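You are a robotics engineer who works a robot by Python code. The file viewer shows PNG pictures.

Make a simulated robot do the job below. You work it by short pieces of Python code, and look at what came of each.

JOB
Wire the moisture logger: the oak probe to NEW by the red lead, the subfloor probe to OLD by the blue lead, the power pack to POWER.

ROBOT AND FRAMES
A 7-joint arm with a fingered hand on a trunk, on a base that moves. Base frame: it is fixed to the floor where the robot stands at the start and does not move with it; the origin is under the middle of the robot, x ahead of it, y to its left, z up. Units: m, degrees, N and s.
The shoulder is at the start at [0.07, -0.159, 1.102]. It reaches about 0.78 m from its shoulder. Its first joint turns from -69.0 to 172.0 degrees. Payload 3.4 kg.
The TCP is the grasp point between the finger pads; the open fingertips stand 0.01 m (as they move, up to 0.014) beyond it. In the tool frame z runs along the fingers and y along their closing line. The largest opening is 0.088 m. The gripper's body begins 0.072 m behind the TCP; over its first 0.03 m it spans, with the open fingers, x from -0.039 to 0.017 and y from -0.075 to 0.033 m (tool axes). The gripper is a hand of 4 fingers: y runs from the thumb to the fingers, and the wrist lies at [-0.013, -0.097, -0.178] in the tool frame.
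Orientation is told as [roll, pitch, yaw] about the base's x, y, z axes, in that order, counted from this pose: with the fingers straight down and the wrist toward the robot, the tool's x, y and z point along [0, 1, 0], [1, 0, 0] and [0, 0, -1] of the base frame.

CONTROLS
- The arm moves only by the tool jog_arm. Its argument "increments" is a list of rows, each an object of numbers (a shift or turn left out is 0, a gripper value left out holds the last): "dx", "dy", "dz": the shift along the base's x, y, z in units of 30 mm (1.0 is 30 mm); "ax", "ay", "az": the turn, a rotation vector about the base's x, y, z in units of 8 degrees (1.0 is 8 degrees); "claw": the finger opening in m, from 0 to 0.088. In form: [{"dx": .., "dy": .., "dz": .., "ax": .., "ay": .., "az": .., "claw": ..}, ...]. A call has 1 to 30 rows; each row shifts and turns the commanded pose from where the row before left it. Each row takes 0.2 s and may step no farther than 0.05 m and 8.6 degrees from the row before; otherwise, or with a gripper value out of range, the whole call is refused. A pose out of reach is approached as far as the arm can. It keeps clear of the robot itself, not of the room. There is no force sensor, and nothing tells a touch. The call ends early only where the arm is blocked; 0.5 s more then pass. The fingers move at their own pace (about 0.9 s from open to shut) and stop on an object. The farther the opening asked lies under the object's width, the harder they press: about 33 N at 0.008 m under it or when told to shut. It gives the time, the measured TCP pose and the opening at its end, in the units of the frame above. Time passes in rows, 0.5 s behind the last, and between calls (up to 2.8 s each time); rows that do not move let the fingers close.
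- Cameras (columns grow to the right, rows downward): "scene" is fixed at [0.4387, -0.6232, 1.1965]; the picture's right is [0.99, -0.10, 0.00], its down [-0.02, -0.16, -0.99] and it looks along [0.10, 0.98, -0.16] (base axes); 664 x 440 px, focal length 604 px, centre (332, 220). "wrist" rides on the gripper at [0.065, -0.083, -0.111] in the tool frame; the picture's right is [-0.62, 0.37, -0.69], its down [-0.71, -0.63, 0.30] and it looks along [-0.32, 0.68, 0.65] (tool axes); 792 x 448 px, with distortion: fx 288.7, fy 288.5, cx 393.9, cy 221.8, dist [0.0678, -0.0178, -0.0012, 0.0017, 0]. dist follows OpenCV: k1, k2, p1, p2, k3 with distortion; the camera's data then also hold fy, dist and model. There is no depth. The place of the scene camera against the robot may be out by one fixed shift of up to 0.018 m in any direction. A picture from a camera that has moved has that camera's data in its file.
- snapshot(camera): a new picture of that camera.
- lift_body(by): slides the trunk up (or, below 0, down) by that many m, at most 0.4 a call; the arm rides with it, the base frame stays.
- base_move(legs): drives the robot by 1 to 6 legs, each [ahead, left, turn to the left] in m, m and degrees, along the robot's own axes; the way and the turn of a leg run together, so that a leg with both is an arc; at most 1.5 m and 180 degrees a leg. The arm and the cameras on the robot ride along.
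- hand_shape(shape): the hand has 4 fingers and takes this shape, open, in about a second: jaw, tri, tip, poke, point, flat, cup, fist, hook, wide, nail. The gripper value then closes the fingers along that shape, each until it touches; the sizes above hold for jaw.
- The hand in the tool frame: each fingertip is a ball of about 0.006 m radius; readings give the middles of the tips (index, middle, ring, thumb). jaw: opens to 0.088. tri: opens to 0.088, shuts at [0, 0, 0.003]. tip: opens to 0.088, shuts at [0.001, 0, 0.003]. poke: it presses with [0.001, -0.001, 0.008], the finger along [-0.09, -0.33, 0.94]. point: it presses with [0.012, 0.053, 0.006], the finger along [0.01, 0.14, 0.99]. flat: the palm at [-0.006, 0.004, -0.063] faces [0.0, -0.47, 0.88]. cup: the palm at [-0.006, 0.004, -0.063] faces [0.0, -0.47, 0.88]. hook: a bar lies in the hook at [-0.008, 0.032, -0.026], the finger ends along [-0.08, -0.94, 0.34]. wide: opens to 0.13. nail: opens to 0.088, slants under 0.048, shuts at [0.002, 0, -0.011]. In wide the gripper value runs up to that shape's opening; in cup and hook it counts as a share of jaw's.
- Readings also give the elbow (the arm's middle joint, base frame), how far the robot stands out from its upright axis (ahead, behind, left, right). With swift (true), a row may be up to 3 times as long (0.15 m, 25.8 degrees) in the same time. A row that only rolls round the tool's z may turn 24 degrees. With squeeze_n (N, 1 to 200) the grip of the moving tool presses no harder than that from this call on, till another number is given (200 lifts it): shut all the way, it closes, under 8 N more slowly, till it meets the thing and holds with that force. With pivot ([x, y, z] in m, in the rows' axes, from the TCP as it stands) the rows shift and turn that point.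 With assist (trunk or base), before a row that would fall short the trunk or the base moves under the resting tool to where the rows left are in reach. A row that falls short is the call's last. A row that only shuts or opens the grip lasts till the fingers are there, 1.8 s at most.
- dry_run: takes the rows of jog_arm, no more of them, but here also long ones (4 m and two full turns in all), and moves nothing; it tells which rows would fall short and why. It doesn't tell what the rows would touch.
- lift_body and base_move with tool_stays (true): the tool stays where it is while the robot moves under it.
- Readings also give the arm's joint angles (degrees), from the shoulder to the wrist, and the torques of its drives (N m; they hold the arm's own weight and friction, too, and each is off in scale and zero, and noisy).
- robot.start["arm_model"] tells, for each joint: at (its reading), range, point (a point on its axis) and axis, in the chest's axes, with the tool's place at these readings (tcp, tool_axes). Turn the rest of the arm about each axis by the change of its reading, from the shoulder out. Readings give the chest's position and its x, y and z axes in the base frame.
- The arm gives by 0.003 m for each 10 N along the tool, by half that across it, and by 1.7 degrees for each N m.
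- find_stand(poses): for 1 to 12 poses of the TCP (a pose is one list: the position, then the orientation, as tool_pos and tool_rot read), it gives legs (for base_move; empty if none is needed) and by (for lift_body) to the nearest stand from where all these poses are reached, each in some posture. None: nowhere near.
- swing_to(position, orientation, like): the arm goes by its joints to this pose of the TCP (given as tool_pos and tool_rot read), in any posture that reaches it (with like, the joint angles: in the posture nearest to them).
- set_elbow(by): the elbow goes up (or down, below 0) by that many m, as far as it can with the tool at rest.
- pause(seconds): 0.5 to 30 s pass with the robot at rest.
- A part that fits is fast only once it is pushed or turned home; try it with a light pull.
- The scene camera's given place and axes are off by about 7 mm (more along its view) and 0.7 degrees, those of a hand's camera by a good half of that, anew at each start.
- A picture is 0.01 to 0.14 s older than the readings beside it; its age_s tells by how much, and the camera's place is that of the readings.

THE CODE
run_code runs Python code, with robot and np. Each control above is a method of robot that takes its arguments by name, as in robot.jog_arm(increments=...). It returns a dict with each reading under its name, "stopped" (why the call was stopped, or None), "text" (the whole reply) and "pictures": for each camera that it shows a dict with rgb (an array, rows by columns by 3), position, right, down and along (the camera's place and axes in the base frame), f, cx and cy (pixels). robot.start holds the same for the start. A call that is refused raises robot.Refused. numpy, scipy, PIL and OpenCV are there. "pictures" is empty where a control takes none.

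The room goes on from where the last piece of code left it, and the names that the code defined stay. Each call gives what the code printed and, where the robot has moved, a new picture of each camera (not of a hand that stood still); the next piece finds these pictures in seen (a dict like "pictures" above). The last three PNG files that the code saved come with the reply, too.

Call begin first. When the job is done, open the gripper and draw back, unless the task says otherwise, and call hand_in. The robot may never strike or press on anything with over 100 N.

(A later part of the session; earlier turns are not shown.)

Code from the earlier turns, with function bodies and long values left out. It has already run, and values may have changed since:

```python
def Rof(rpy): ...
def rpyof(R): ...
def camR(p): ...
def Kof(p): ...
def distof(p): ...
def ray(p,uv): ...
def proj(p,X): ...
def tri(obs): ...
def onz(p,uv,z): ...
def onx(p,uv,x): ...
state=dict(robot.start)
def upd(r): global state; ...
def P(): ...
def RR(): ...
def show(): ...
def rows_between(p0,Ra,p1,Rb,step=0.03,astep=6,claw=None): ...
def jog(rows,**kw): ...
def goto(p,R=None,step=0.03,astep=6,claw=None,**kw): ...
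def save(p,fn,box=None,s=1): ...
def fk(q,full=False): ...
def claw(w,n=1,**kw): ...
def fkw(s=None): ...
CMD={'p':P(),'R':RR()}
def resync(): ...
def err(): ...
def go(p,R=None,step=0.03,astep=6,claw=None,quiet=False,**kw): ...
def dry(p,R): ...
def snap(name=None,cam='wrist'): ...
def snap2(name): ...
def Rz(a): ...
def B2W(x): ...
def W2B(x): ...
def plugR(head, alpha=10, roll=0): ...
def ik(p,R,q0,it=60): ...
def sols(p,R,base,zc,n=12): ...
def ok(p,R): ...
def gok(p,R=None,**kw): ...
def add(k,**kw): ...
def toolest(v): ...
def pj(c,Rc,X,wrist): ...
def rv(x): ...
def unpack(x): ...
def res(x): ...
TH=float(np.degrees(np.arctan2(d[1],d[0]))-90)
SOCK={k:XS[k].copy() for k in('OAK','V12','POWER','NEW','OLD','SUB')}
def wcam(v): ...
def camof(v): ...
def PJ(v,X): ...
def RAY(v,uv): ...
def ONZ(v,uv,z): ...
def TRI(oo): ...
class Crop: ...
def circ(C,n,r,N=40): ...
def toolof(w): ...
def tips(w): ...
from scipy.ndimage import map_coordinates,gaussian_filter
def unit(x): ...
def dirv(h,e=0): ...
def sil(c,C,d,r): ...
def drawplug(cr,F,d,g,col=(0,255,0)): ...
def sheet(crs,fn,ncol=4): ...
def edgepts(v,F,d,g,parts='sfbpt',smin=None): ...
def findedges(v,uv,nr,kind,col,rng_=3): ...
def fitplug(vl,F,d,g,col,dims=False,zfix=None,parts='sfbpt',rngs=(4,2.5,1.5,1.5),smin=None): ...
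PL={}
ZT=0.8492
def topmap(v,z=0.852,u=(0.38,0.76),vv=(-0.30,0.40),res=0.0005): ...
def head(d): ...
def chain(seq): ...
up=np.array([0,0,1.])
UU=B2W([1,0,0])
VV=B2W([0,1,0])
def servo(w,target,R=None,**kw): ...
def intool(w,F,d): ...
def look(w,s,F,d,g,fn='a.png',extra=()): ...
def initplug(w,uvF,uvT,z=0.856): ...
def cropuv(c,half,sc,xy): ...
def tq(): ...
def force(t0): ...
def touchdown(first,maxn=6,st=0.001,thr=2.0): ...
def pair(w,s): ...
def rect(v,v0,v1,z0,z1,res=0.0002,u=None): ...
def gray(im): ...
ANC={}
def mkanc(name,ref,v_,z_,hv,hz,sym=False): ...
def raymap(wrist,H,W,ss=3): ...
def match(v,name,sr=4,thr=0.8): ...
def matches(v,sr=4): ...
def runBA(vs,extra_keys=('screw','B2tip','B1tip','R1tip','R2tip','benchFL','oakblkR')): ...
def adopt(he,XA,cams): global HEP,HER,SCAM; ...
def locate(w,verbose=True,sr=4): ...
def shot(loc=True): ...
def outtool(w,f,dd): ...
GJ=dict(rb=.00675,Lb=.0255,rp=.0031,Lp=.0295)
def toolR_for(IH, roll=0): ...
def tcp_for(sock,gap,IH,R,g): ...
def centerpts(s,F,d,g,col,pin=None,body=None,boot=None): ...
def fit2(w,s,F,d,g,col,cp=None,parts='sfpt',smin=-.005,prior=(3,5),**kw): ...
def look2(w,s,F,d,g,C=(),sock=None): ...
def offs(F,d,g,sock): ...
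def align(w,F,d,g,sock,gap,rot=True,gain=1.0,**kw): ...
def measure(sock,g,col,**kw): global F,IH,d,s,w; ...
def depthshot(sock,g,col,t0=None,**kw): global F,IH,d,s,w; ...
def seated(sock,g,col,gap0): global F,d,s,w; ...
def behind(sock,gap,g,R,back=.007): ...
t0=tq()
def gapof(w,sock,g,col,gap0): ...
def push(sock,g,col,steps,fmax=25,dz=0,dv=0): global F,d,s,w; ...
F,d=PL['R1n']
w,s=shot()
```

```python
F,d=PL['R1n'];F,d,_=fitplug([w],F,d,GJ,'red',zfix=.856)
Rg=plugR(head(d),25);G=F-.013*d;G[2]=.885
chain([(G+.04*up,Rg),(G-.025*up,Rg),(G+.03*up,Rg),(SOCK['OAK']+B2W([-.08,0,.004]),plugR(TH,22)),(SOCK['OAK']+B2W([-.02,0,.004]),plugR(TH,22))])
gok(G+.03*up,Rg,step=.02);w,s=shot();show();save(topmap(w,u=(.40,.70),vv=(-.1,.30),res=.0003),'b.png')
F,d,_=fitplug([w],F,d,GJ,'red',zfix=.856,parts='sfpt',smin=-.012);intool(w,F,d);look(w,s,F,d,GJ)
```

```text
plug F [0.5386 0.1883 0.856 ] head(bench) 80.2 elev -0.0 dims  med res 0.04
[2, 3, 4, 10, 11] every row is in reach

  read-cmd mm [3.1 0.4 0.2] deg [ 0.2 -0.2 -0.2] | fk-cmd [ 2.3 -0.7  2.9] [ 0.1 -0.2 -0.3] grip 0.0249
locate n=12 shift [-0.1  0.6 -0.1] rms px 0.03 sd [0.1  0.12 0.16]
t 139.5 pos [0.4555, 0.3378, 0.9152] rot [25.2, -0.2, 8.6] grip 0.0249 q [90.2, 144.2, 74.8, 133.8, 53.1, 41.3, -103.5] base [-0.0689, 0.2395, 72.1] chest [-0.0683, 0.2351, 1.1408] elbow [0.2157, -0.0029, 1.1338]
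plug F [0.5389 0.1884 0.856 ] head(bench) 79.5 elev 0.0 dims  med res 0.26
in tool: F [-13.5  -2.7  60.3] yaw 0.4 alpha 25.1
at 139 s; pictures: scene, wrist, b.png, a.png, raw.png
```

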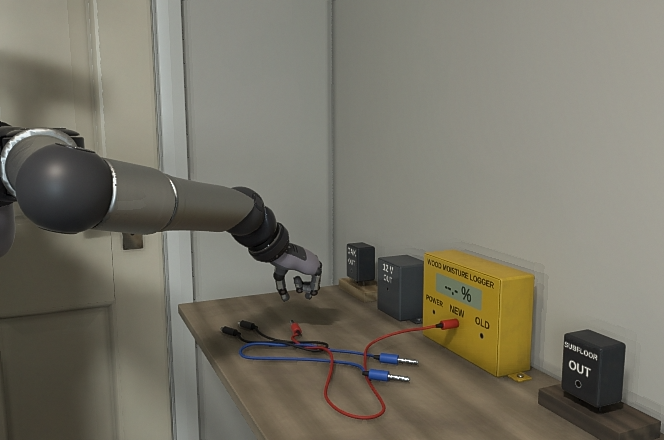

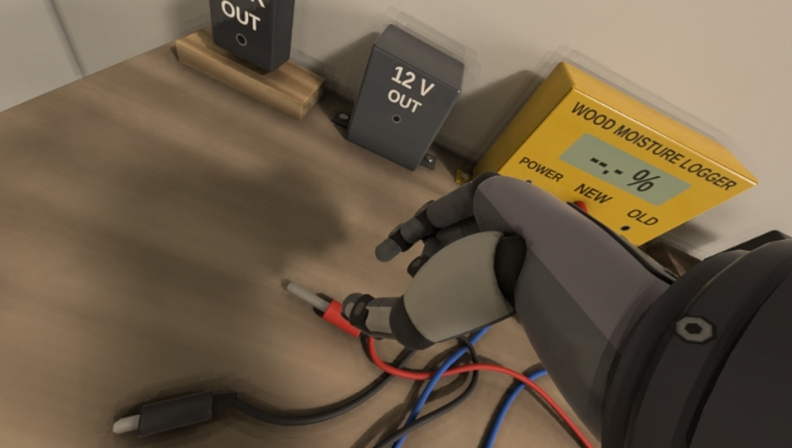

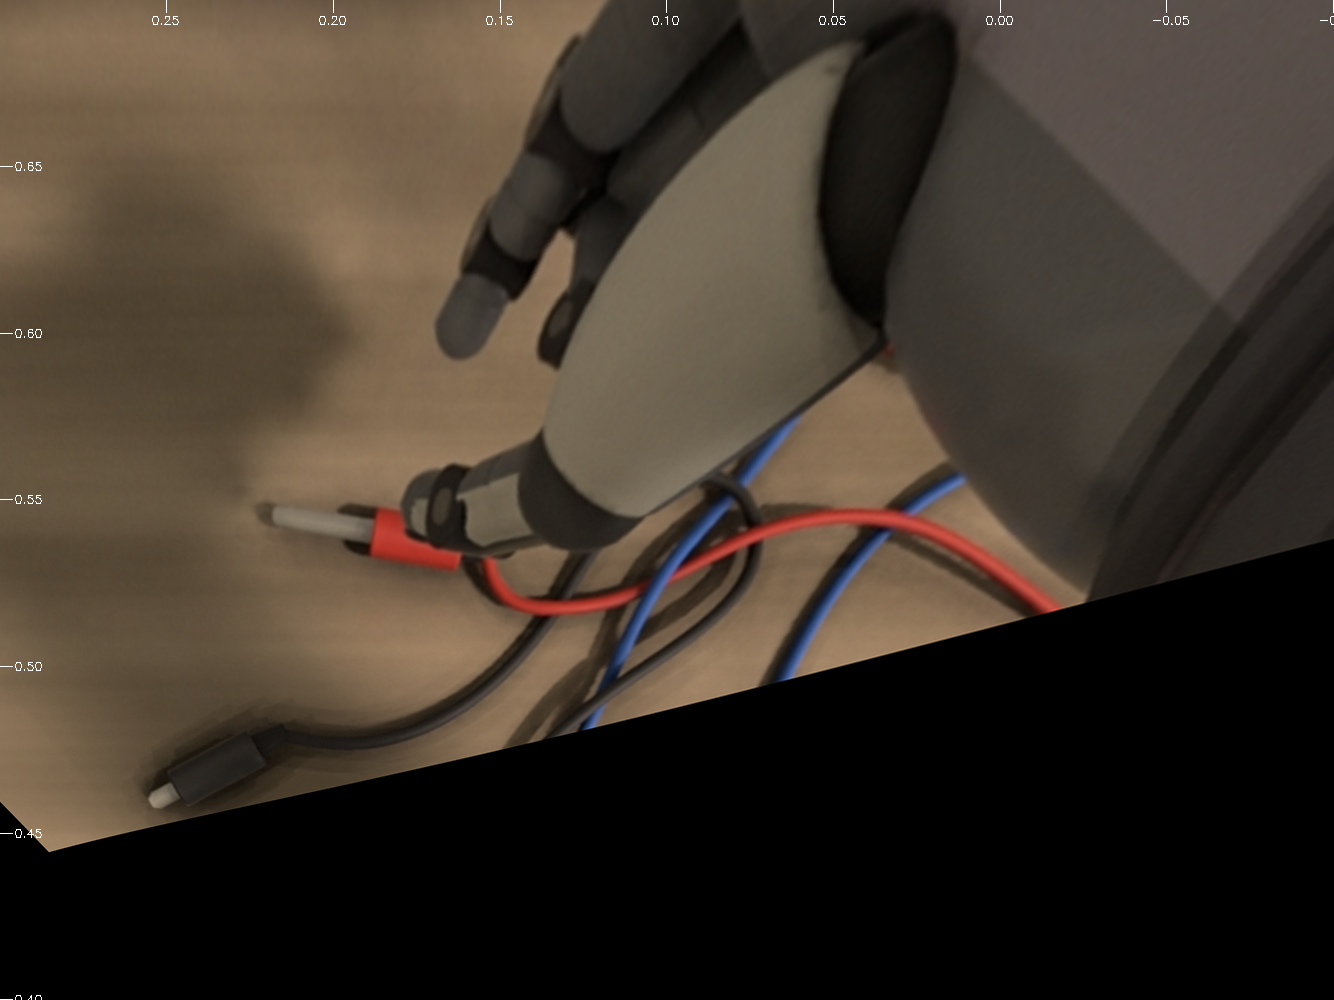

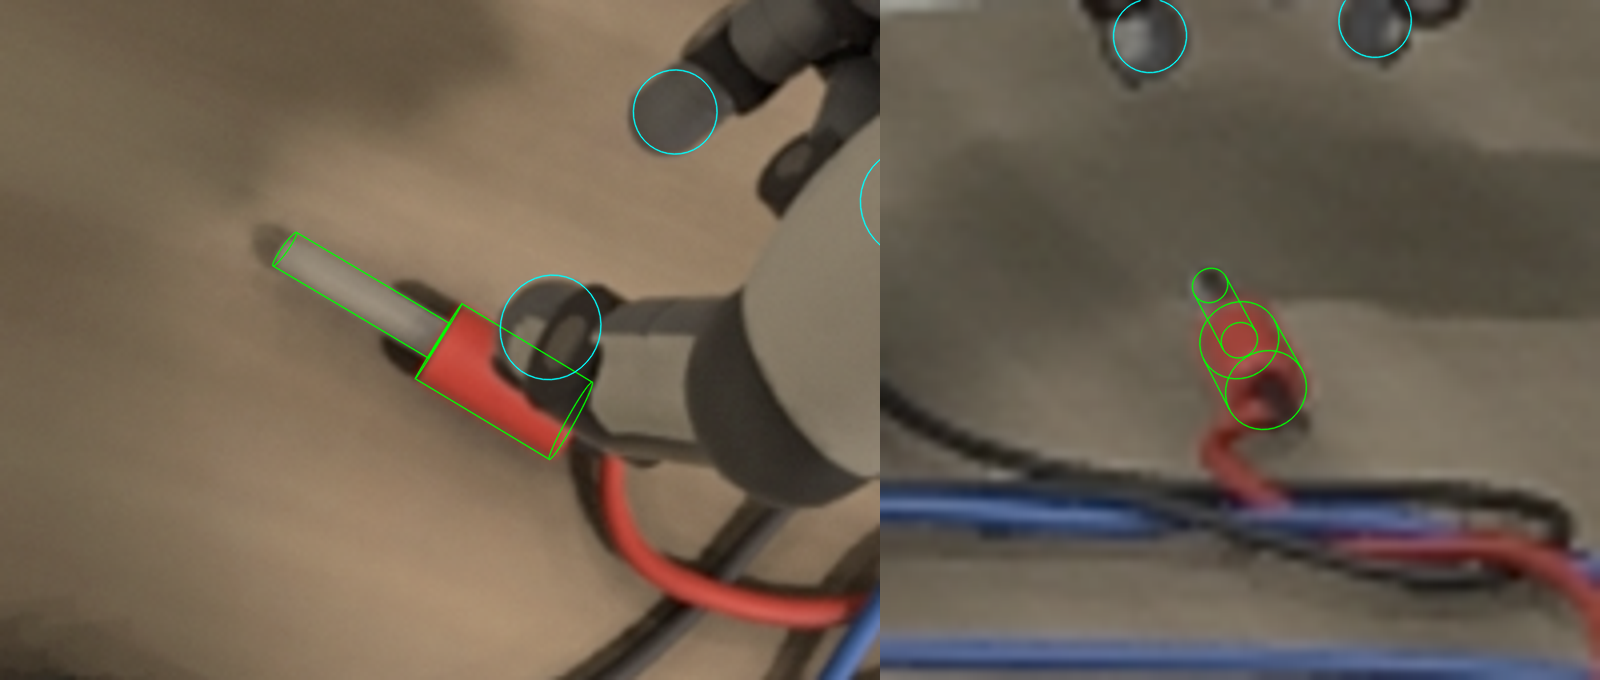

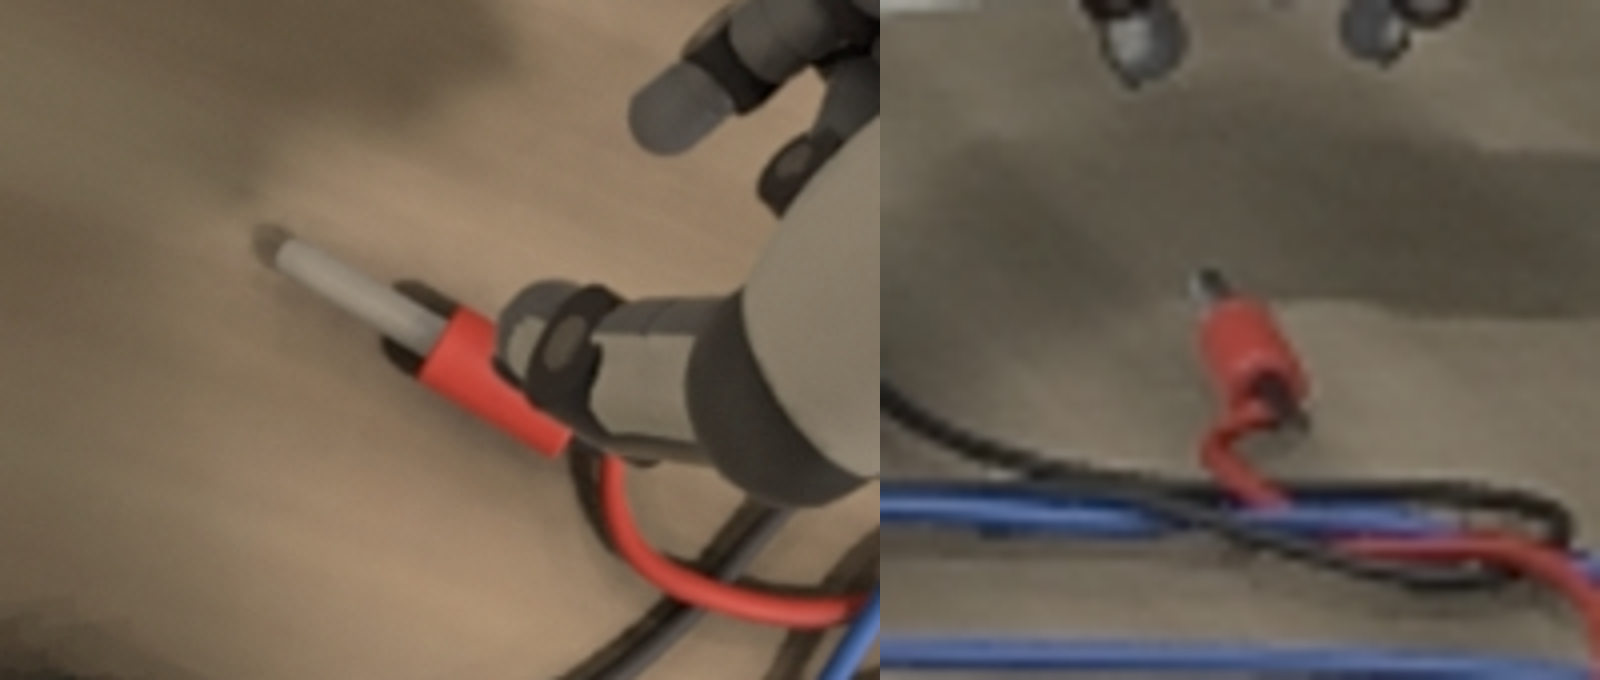

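```python
def graspT(F,d,R,back,ztip):
    C=F-back*d;C[2]=ztip
    return C-R@np.array([0.0005,-0.0012,0.003])
Rg=plugR(head(d),25)
servo(w,graspT(F,d,Rg,.0125,ZT+.022),Rg,step=.01);w,s=shot()
F,d,_=fitplug([w],F,d,GJ,'red',zfix=.856,parts='sfpt',smin=-.012);intool(w,F,d)
servo(w,graspT(F,d,Rg,.0125,ZT+.016),Rg,step=.004)
touchdown(0.002,maxn=8,thr=2.5);w,s=shot()
F,d,_=fitplug([w],F,d,GJ,'red',zfix=.856,parts='sfpt',smin=-.012);intool(w,F,d);look(w,s,F,d,GJ);print(tips(w)[:,2]-ZT,state['fingertips'])
```

```text
read-cmd mm [ 1.4 -0.6 -0.1] deg [ 0.3 -0.3  0.2] | fk-cmd [ 0.7 -1.6  2.1] [ 0.2 -0.3  0.2] grip 0.0249
locate n=11 shift [-0.3 -0.3  0.3] rms px 0.03 sd [0.16 0.12 0.17]
plug F [0.5389 0.1884 0.856 ] head(bench) 80.6 elev 0.0 dims  med res 0.04
in tool: F [ 6.2  0.7 22.7] yaw -0.6 alpha 25.1
  read-cmd mm [ 1.9 -0.8  0.1] deg [-0.2 -0.2  0.2] | fk-cmd [ 1.2 -1.7  1.6] [-0.1 -0.2  0. ] grip 0.0249
  z 0.8644 cmd 0.8632 F [ 4.3  2.5 -4.9] [-2.4   0.26  4.69  1.67 -0.29 -0.25  0.08]
  z 0.8634 cmd 0.8622 F [ 1.1  0.6 -1.5] [-2.45  0.25  4.62  0.98 -0.27 -0.4   0.07]
  z 0.8634 cmd 0.8612 F [ 1.7  1.  -1.9] [-2.43 -0.15  4.6   1.19 -0.28 -0.32  0.07]
  z 0.8613 cmd 0.8602 F [-0.1  0.   0. ] [-2.4  -0.86  4.65  1.   -0.3  -0.37  0.06]
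  z 0.8613 cmd 0.8592 F [0.7 0.3 0.2] [-3.44 -0.62  4.22  0.99 -0.26 -0.29  0.04]
  z 0.8611 cmd 0.8582 F [1.8 0.6 2.1] [-2.9  -0.99  3.23  1.17 -0.16  0.   -0.03]
  z 0.8609 cmd 0.8572 F [1.8 0.  4. ] [-3.37 -0.04  2.42  0.86 -0.01  0.03 -0.03]
locate n=11 shift [-0.   0.1  0.2] rms px 0.03 sd [0.16 0.11 0.16]
plug F [0.5389 0.1884 0.856 ] head(bench) 80.4 elev 0.0 dims  med res 0.01
in tool: F [11.8  0.1 10.6] yaw -0.9 alpha 24.7
[0.0087 0.0447 0.0455 0.0088] [[-0.0006, 0.0188, 0.0028], [-0.0084, -0.0027, -0.0404], [-0.0207, -0.0056, -0.0469], [0.0002, -0.0188, 0.0031]]
at 146 s; pictures: scene, wrist, a.png, raw.png
```

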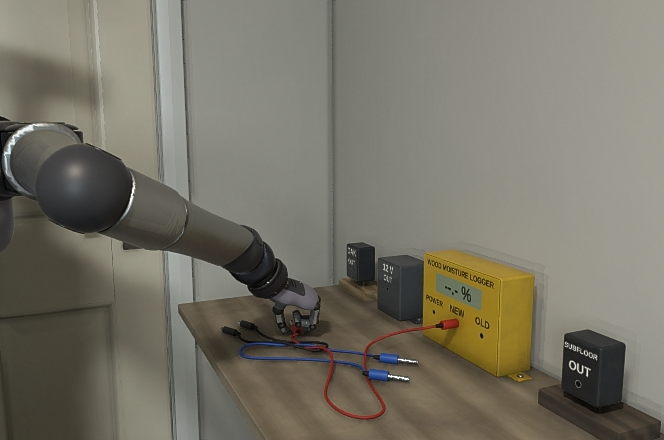

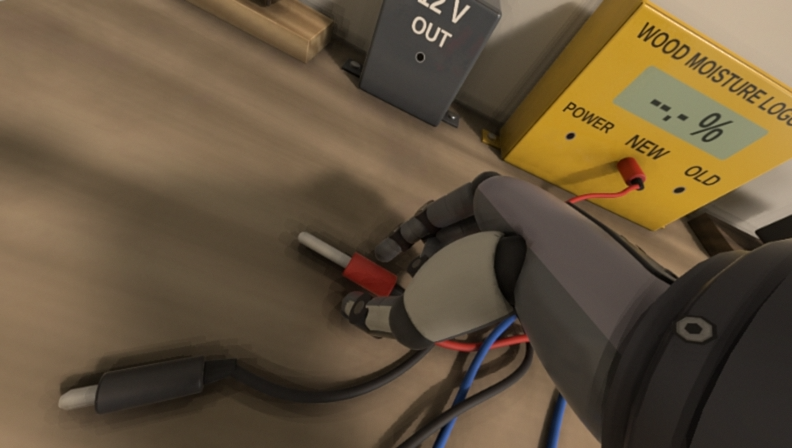

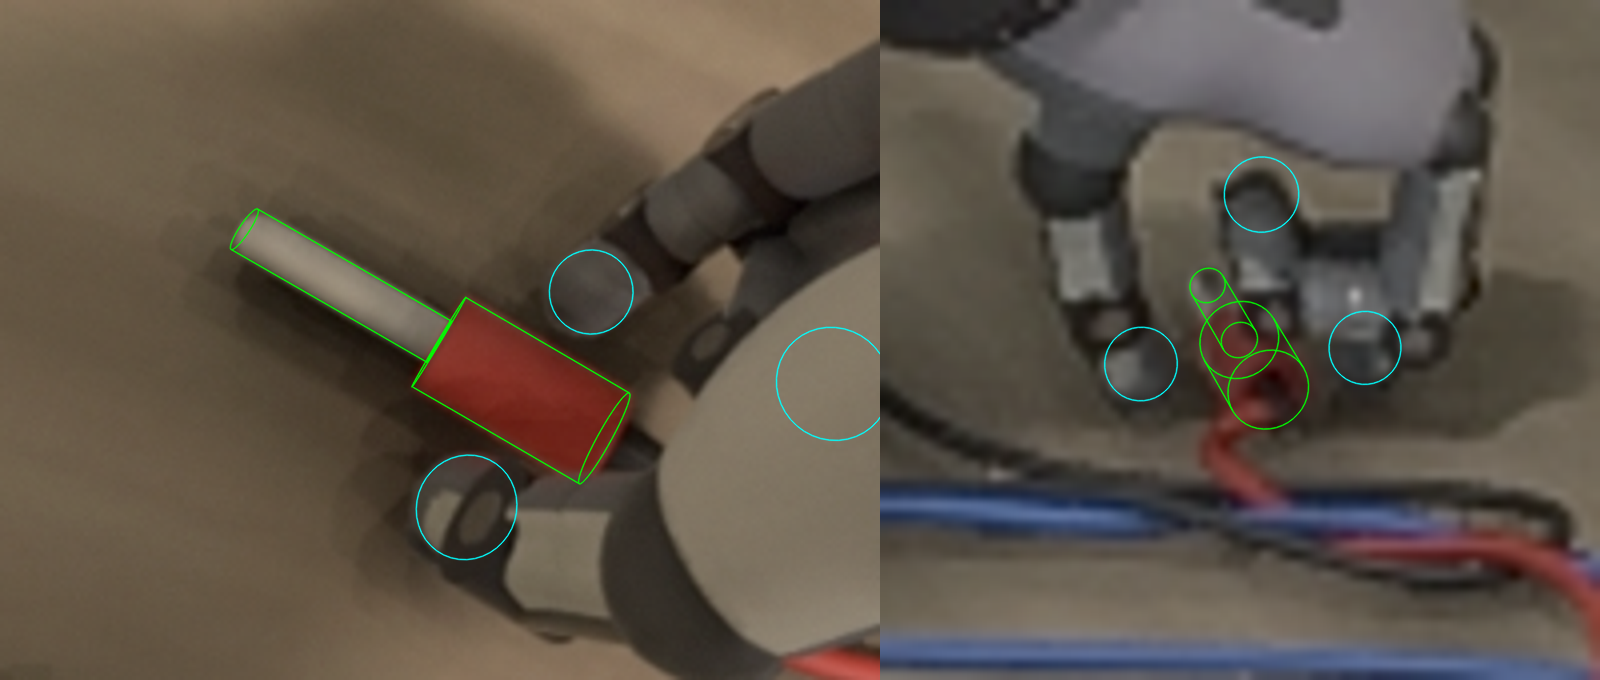

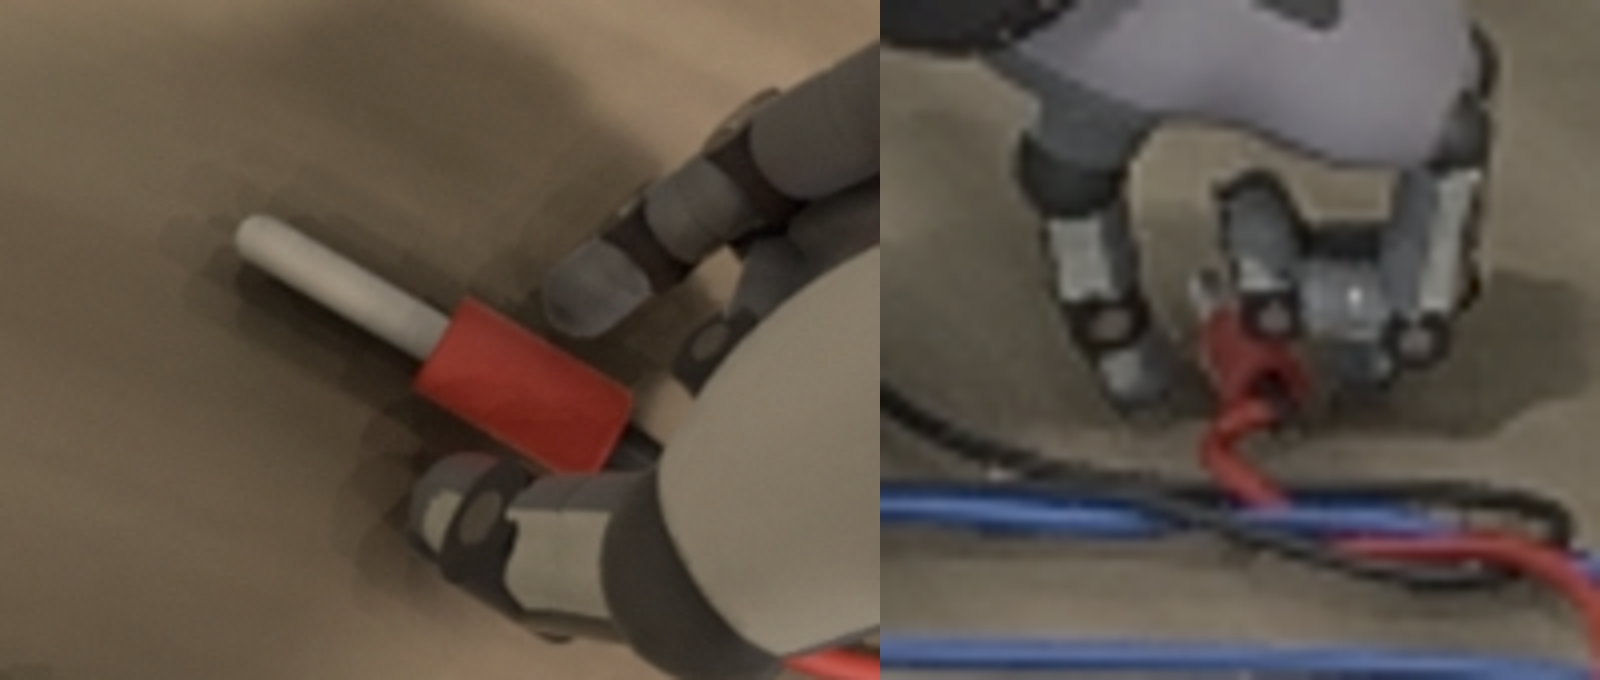

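```python
go(CMD['p']+.001*up,quiet=True);claw(0.0,squeeze_n=9);w,s=shot();print(state['fingertips'],state['grip_width'])
F,d,_=fitplug([w],F,d,GJ,'red',zfix=.856,parts='sfpt',smin=-.005,rngs=(6,4,2,1.5));IH=intool(w,F,d);A=pair(w,s)
go(CMD['p']+.02*up,step=.004);w,s=shot();print(state['fingertips'],state['grip_width']);Bq=pair(w,s)
go(CMD['p']+.07*VV+.01*UU,step=.007);w,s=shot();print(state['fingertips'],state['grip_width'])
save(np.vstack([A,Bq,pair(w,s)]),'a.png')
```

```text
locate n=11 shift [-0.1  0.5 -0.1] rms px 0.03 sd [0.16 0.11 0.16]
[[0.0013, 0.01, 0.0048], [-0.0084, -0.0027, -0.0404], [-0.0207, -0.0056, -0.0469], [-0.0009, -0.0127, 0.0028]] 0.0074
plug F [0.5383 0.1887 0.856 ] head(bench) 80.7 elev 0.0 dims  med res 0.01
in tool: F [10.9 -1.1 10.8] yaw -1.2 alpha 25.0
  read-cmd mm [ 0.7 -1.2  0.8] deg [0.  0.2 0.2] | fk-cmd [ 0.3 -0.5  1.6] [0.1 0.1 0.1] grip 0.0087
locate n=12 shift [-0.5  0.1 -0.6] rms px 0.04 sd [0.15 0.11 0.16]
[[0.001, 0.0093, 0.0042], [-0.0077, -0.0024, -0.0477], [-0.0207, -0.0054, -0.0534], [0.0002, -0.0129, 0.0024]] 0.0087
  read-cmd mm [ 1.5 -2.1  0.6] deg [0.  0.2 0.2] | fk-cmd [ 0.3 -1.5  1.7] [0.1 0.1 0.2] grip 0.0111
locate n=12 shift [ 0.4 -0.1 -0.5] rms px 0.04 sd [0.14 0.09 0.15]
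[[0.0009, 0.0103, 0.0027], [-0.0077, -0.0024, -0.0477], [-0.0207, -0.0054, -0.0534], [0.0002, -0.0126, 0.0023]] 0.0111
at 152 s; pictures: scene, wrist, a.png
```

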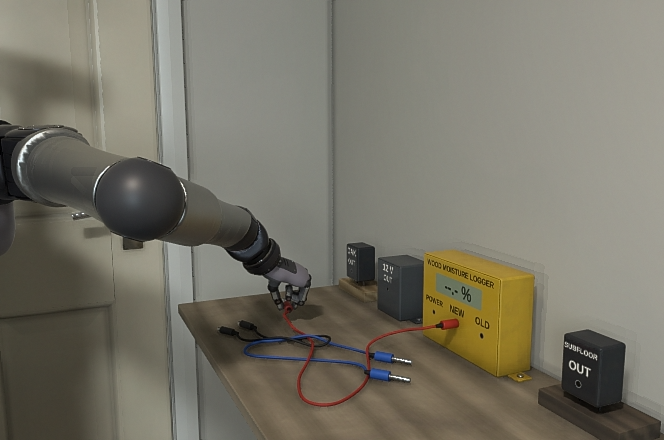

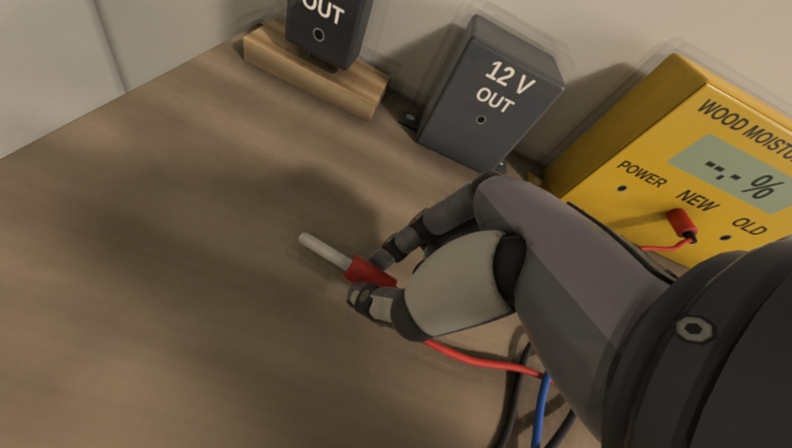

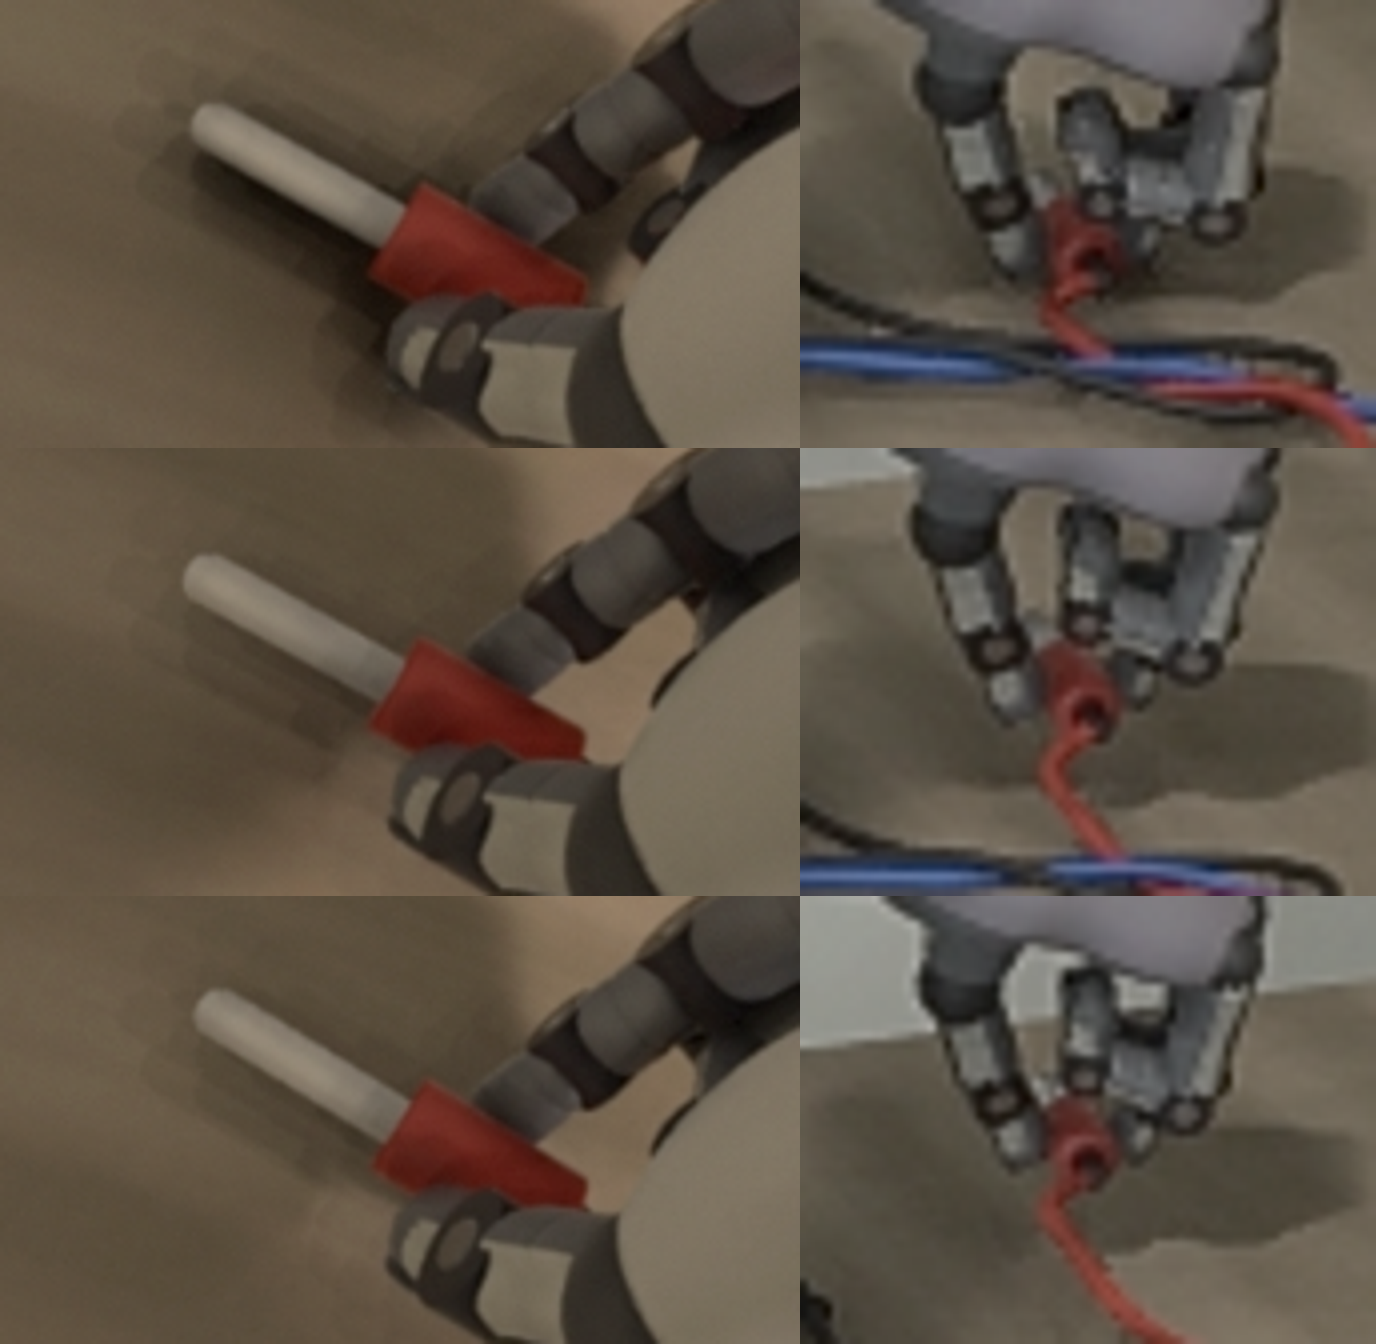

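```python
Rm=plugR(TH+68,24)
gok(B2W([.625,.385,.895]),Rm,step=.008,astep=3);w,s=shot();print(state['fingertips'],state['grip_width']);A=pair(w,s);show()
save(A,'a.png')
```

```text
read-cmd mm [ 2.6 -0.8 -0.8] deg [ 0.1 -0.2 -0. ] | fk-cmd [-0.3 -2.1 -0.1] [ 0.1 -0.2 -0. ] grip 0.01
locate n=6 shift [ 0.5 -0.  -0.3] rms px 0.04 sd [0.2  0.09 0.15]
[[0.0008, 0.0084, 0.0035], [-0.0077, -0.0024, -0.0477], [-0.0207, -0.0054, -0.0534], [0.0, -0.0125, 0.0029]] 0.01
t 156.8 pos [0.4721, 0.5635, 0.8942] rot [24.1, -0.2, -3.4] grip 0.01 q [105.1, 87.9, 57.5, 113.3, 37.8, 66.9, -54.1] base [-0.0689, 0.2395, 72.1] chest [-0.069, 0.2358, 1.142] elbow [0.3774, 0.2058, 1.136]
at 157 s; pictures: scene, wrist, a.png
```

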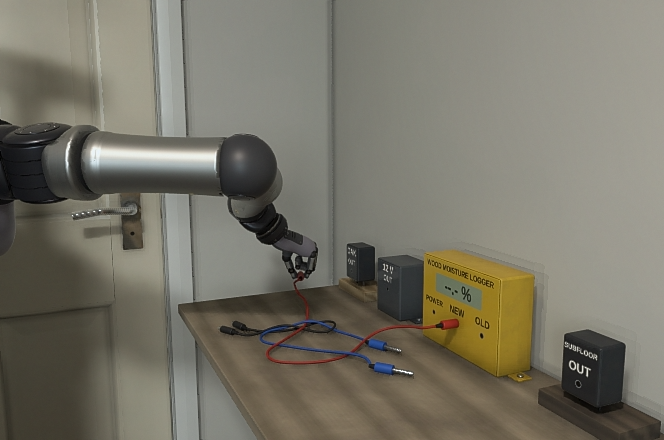

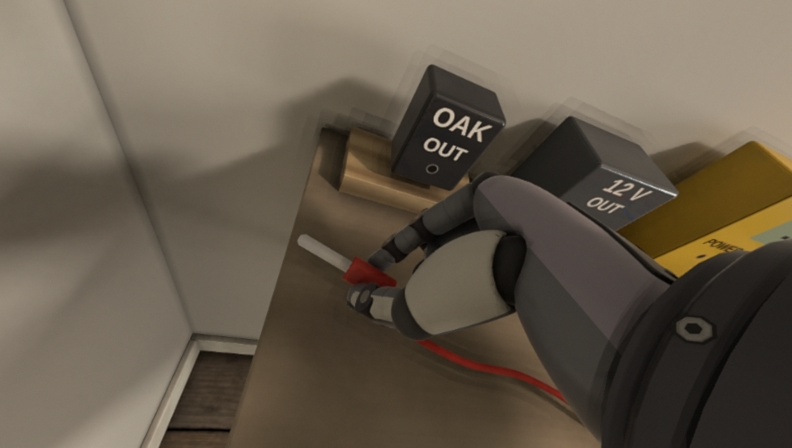

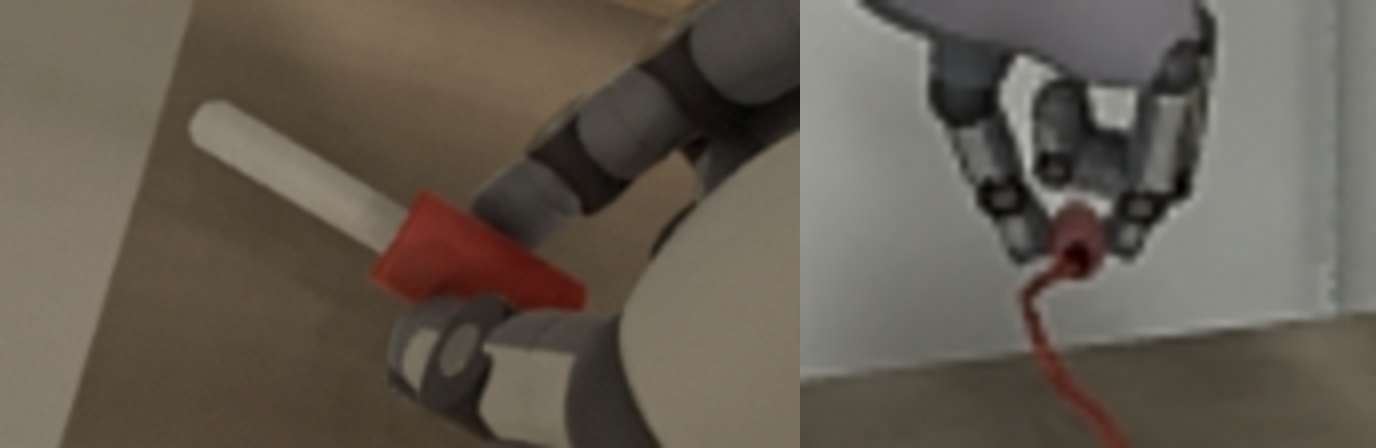

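```python
F,d=outtool(w,*IH);F,d,_=fitplug([w],F,d,GJ,'red',parts='sfpt',smin=-.005);IH=intool(w,F,d)
Ri=toolR_for(IH);gok(tcp_for('OAK',.035,IH,Ri,GJ),Ri,step=.006,astep=3);show();print(state['fingertips'],state['grip_width'])
e=measure('OAK',GJ,'red')
```

```text
plug F [0.6286 0.397  0.8911] head(bench) 71.3 elev 4.6 dims  med res 0.18
in tool: F [11.  -2.8  8.6] yaw -3.3 alpha 19.5
  read-cmd mm [ 1.3 -1.4 -1.3] deg [-0.1  0.2  0.3] | fk-cmd [-0.5 -0.5  0.6] [-0.  -0.1  0.2] grip 0.0095
t 162.0 pos [0.5003, 0.5294, 0.9025] rot [19.3, 0.0, -74.4] grip 0.0095 q [101.0, 62.5, 60.9, 82.9, 72.1, 104.1, -8.0] base [-0.0689, 0.2395, 72.1] chest [-0.0681, 0.2378, 1.1413] elbow [0.3761, 0.3275, 1.158]
[[0.0008, 0.0099, 0.0039], [-0.0077, -0.0024, -0.0477], [-0.0207, -0.0054, -0.0534], [0.0002, -0.012, 0.0016]] 0.0095
locate n=8 shift [-0.  -0.3  0.6] rms px 0.4 sd [0.08 0.12 0.16]
fit F [0.6557 0.3436 0.8991] head 2.1 elev 0.9 scene res [('p', -0.5), ('p', 0.2), ('p', 0.5), ('p', 0.5), ('p', -0.1), ('p', -1.0), ('b', 0.4), ('b', 0.4), ('k', 0.1), ('k', -0.3)]
in tool: F [11.1 -2.1  9.2] yaw -5.2 alpha 18.5
tip-socket mm (u,v,z) [-34.99  -1.22   0.21]
at 162 s; pictures: scene, wrist, a.png
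```

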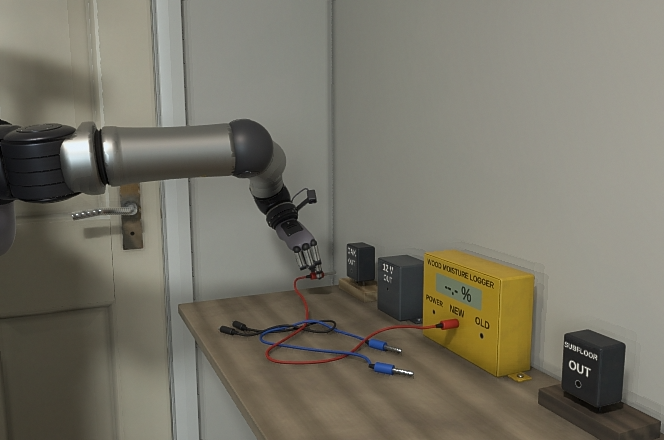

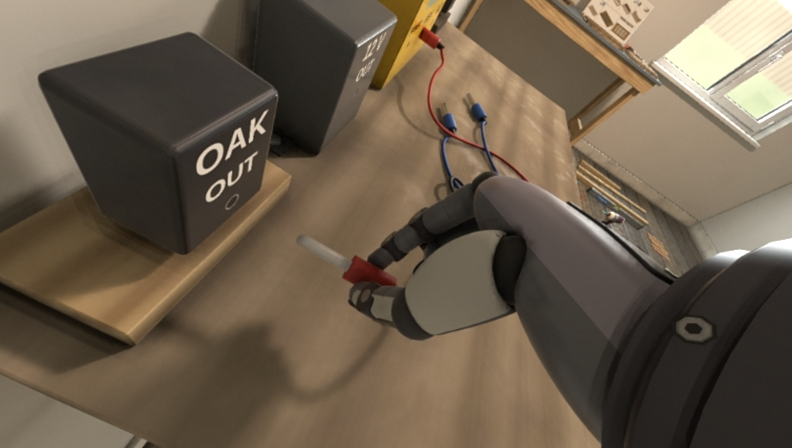

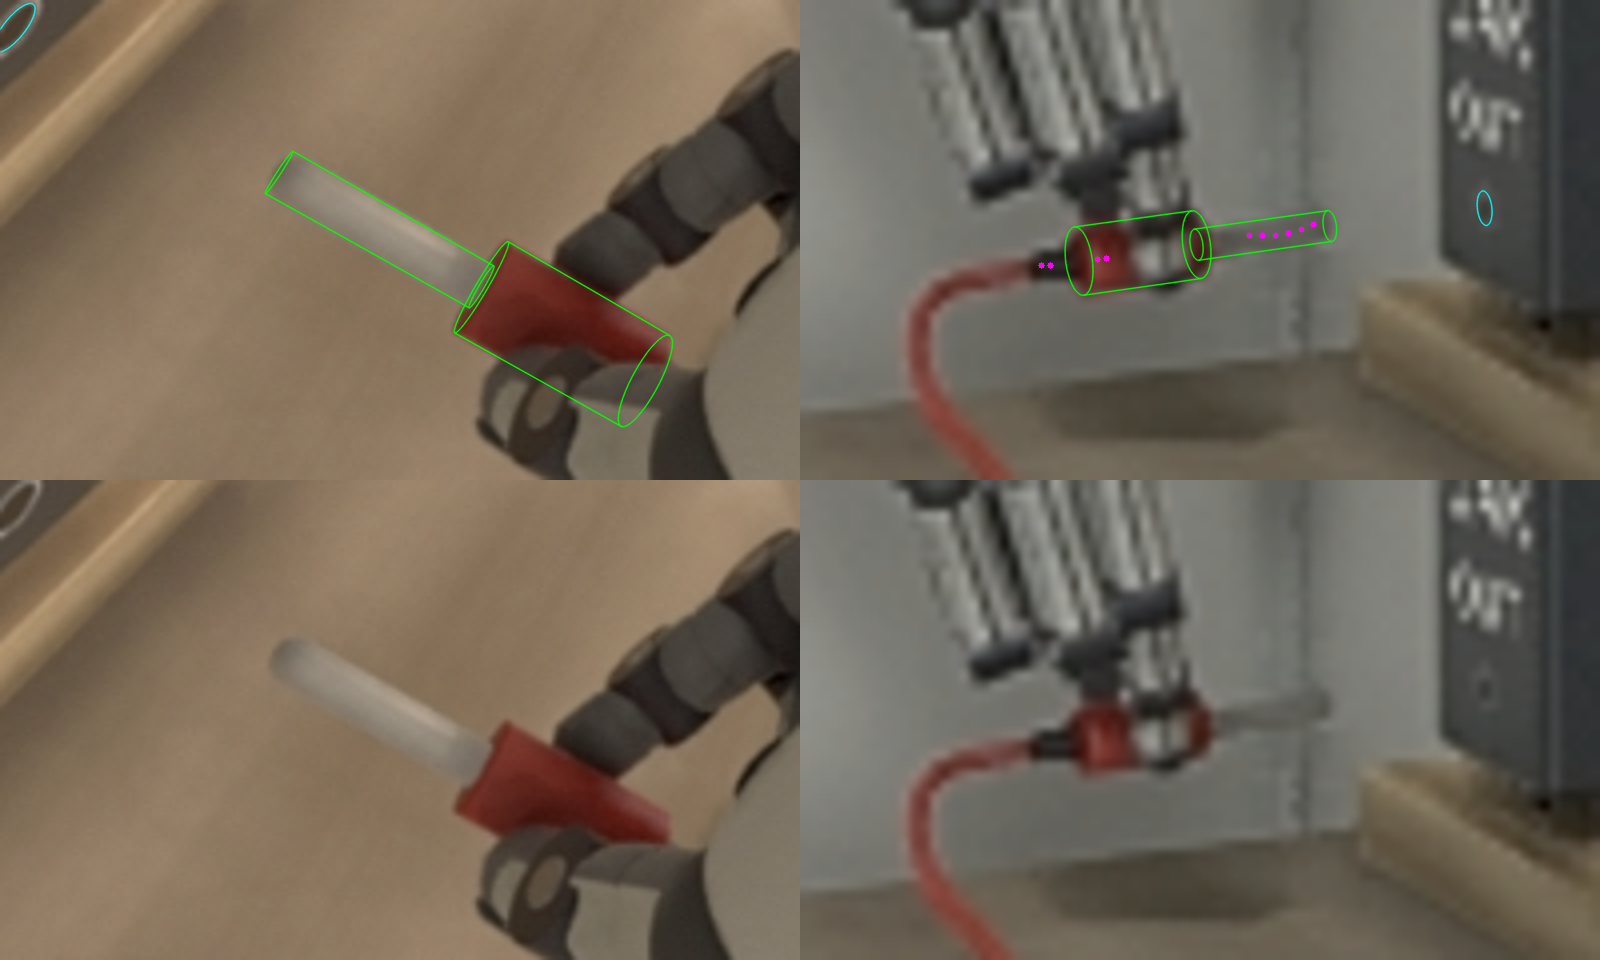

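```python
ANC_all=dict(ANC);ANC.pop('NEW');locate(w)
align(w,F,d,GJ,'OAK',.010);e=measure('OAK',GJ,'red')
align(w,F,d,GJ,'OAK',.0025,rot=False,gain=.7,step=.002);e=measure('OAK',GJ,'red')
```

```text
locate n=8 shift [-0.  -0.3  0.6] rms px 0.4 sd [0.08 0.12 0.16]
  read-cmd mm [ 0.6 -0.1  0.6] deg [ 0.1  0.1 -0. ] | fk-cmd [-0.3 -1.   0.1] [ 0.1 -0.1 -0.2] grip 0.0094
locate n=2 shift [ 0.3 -0.1  0.1] rms px 0.03 sd [0.1  0.31 0.39]
fit F [0.6809 0.346  0.8993] head -2.8 elev 2.0 scene res [('p', 0.6), ('p', -0.7), ('p', -0.7), ('p', -0.1), ('p', 0.3), ('p', 0.3), ('b', 0.5), ('b', 0.1), ('k', -0.3), ('k', -0.0)]
in tool: F [11.  -1.8  9.2] yaw -2.7 alpha 16.5
tip-socket mm (u,v,z) [-9.88 -1.31  0.92]
  read-cmd mm [ 2.3 -1.2  0.9] deg [ 0.1 -0.  -0.1] | fk-cmd [-0.7 -1.1  0.3] [ 0.1 -0.  -0.2] grip 0.0104
locate: no features
fit F [0.6881 0.3461 0.8993] head -1.9 elev 2.2 scene res [('p', -0.5), ('p', 0.2), ('p', 0.5), ('p', -0.2), ('p', -1.2), ('p', 1.1), ('b', 0.5), ('b', 0.8), ('k', 0.0), ('k', -0.3)]
in tool: F [11.1 -1.9  9. ] yaw -3.6 alpha 16.4
tip-socket mm (u,v,z) [-2.66 -0.79  1.01]
at 166 s; pictures: scene, wrist, a.png
```

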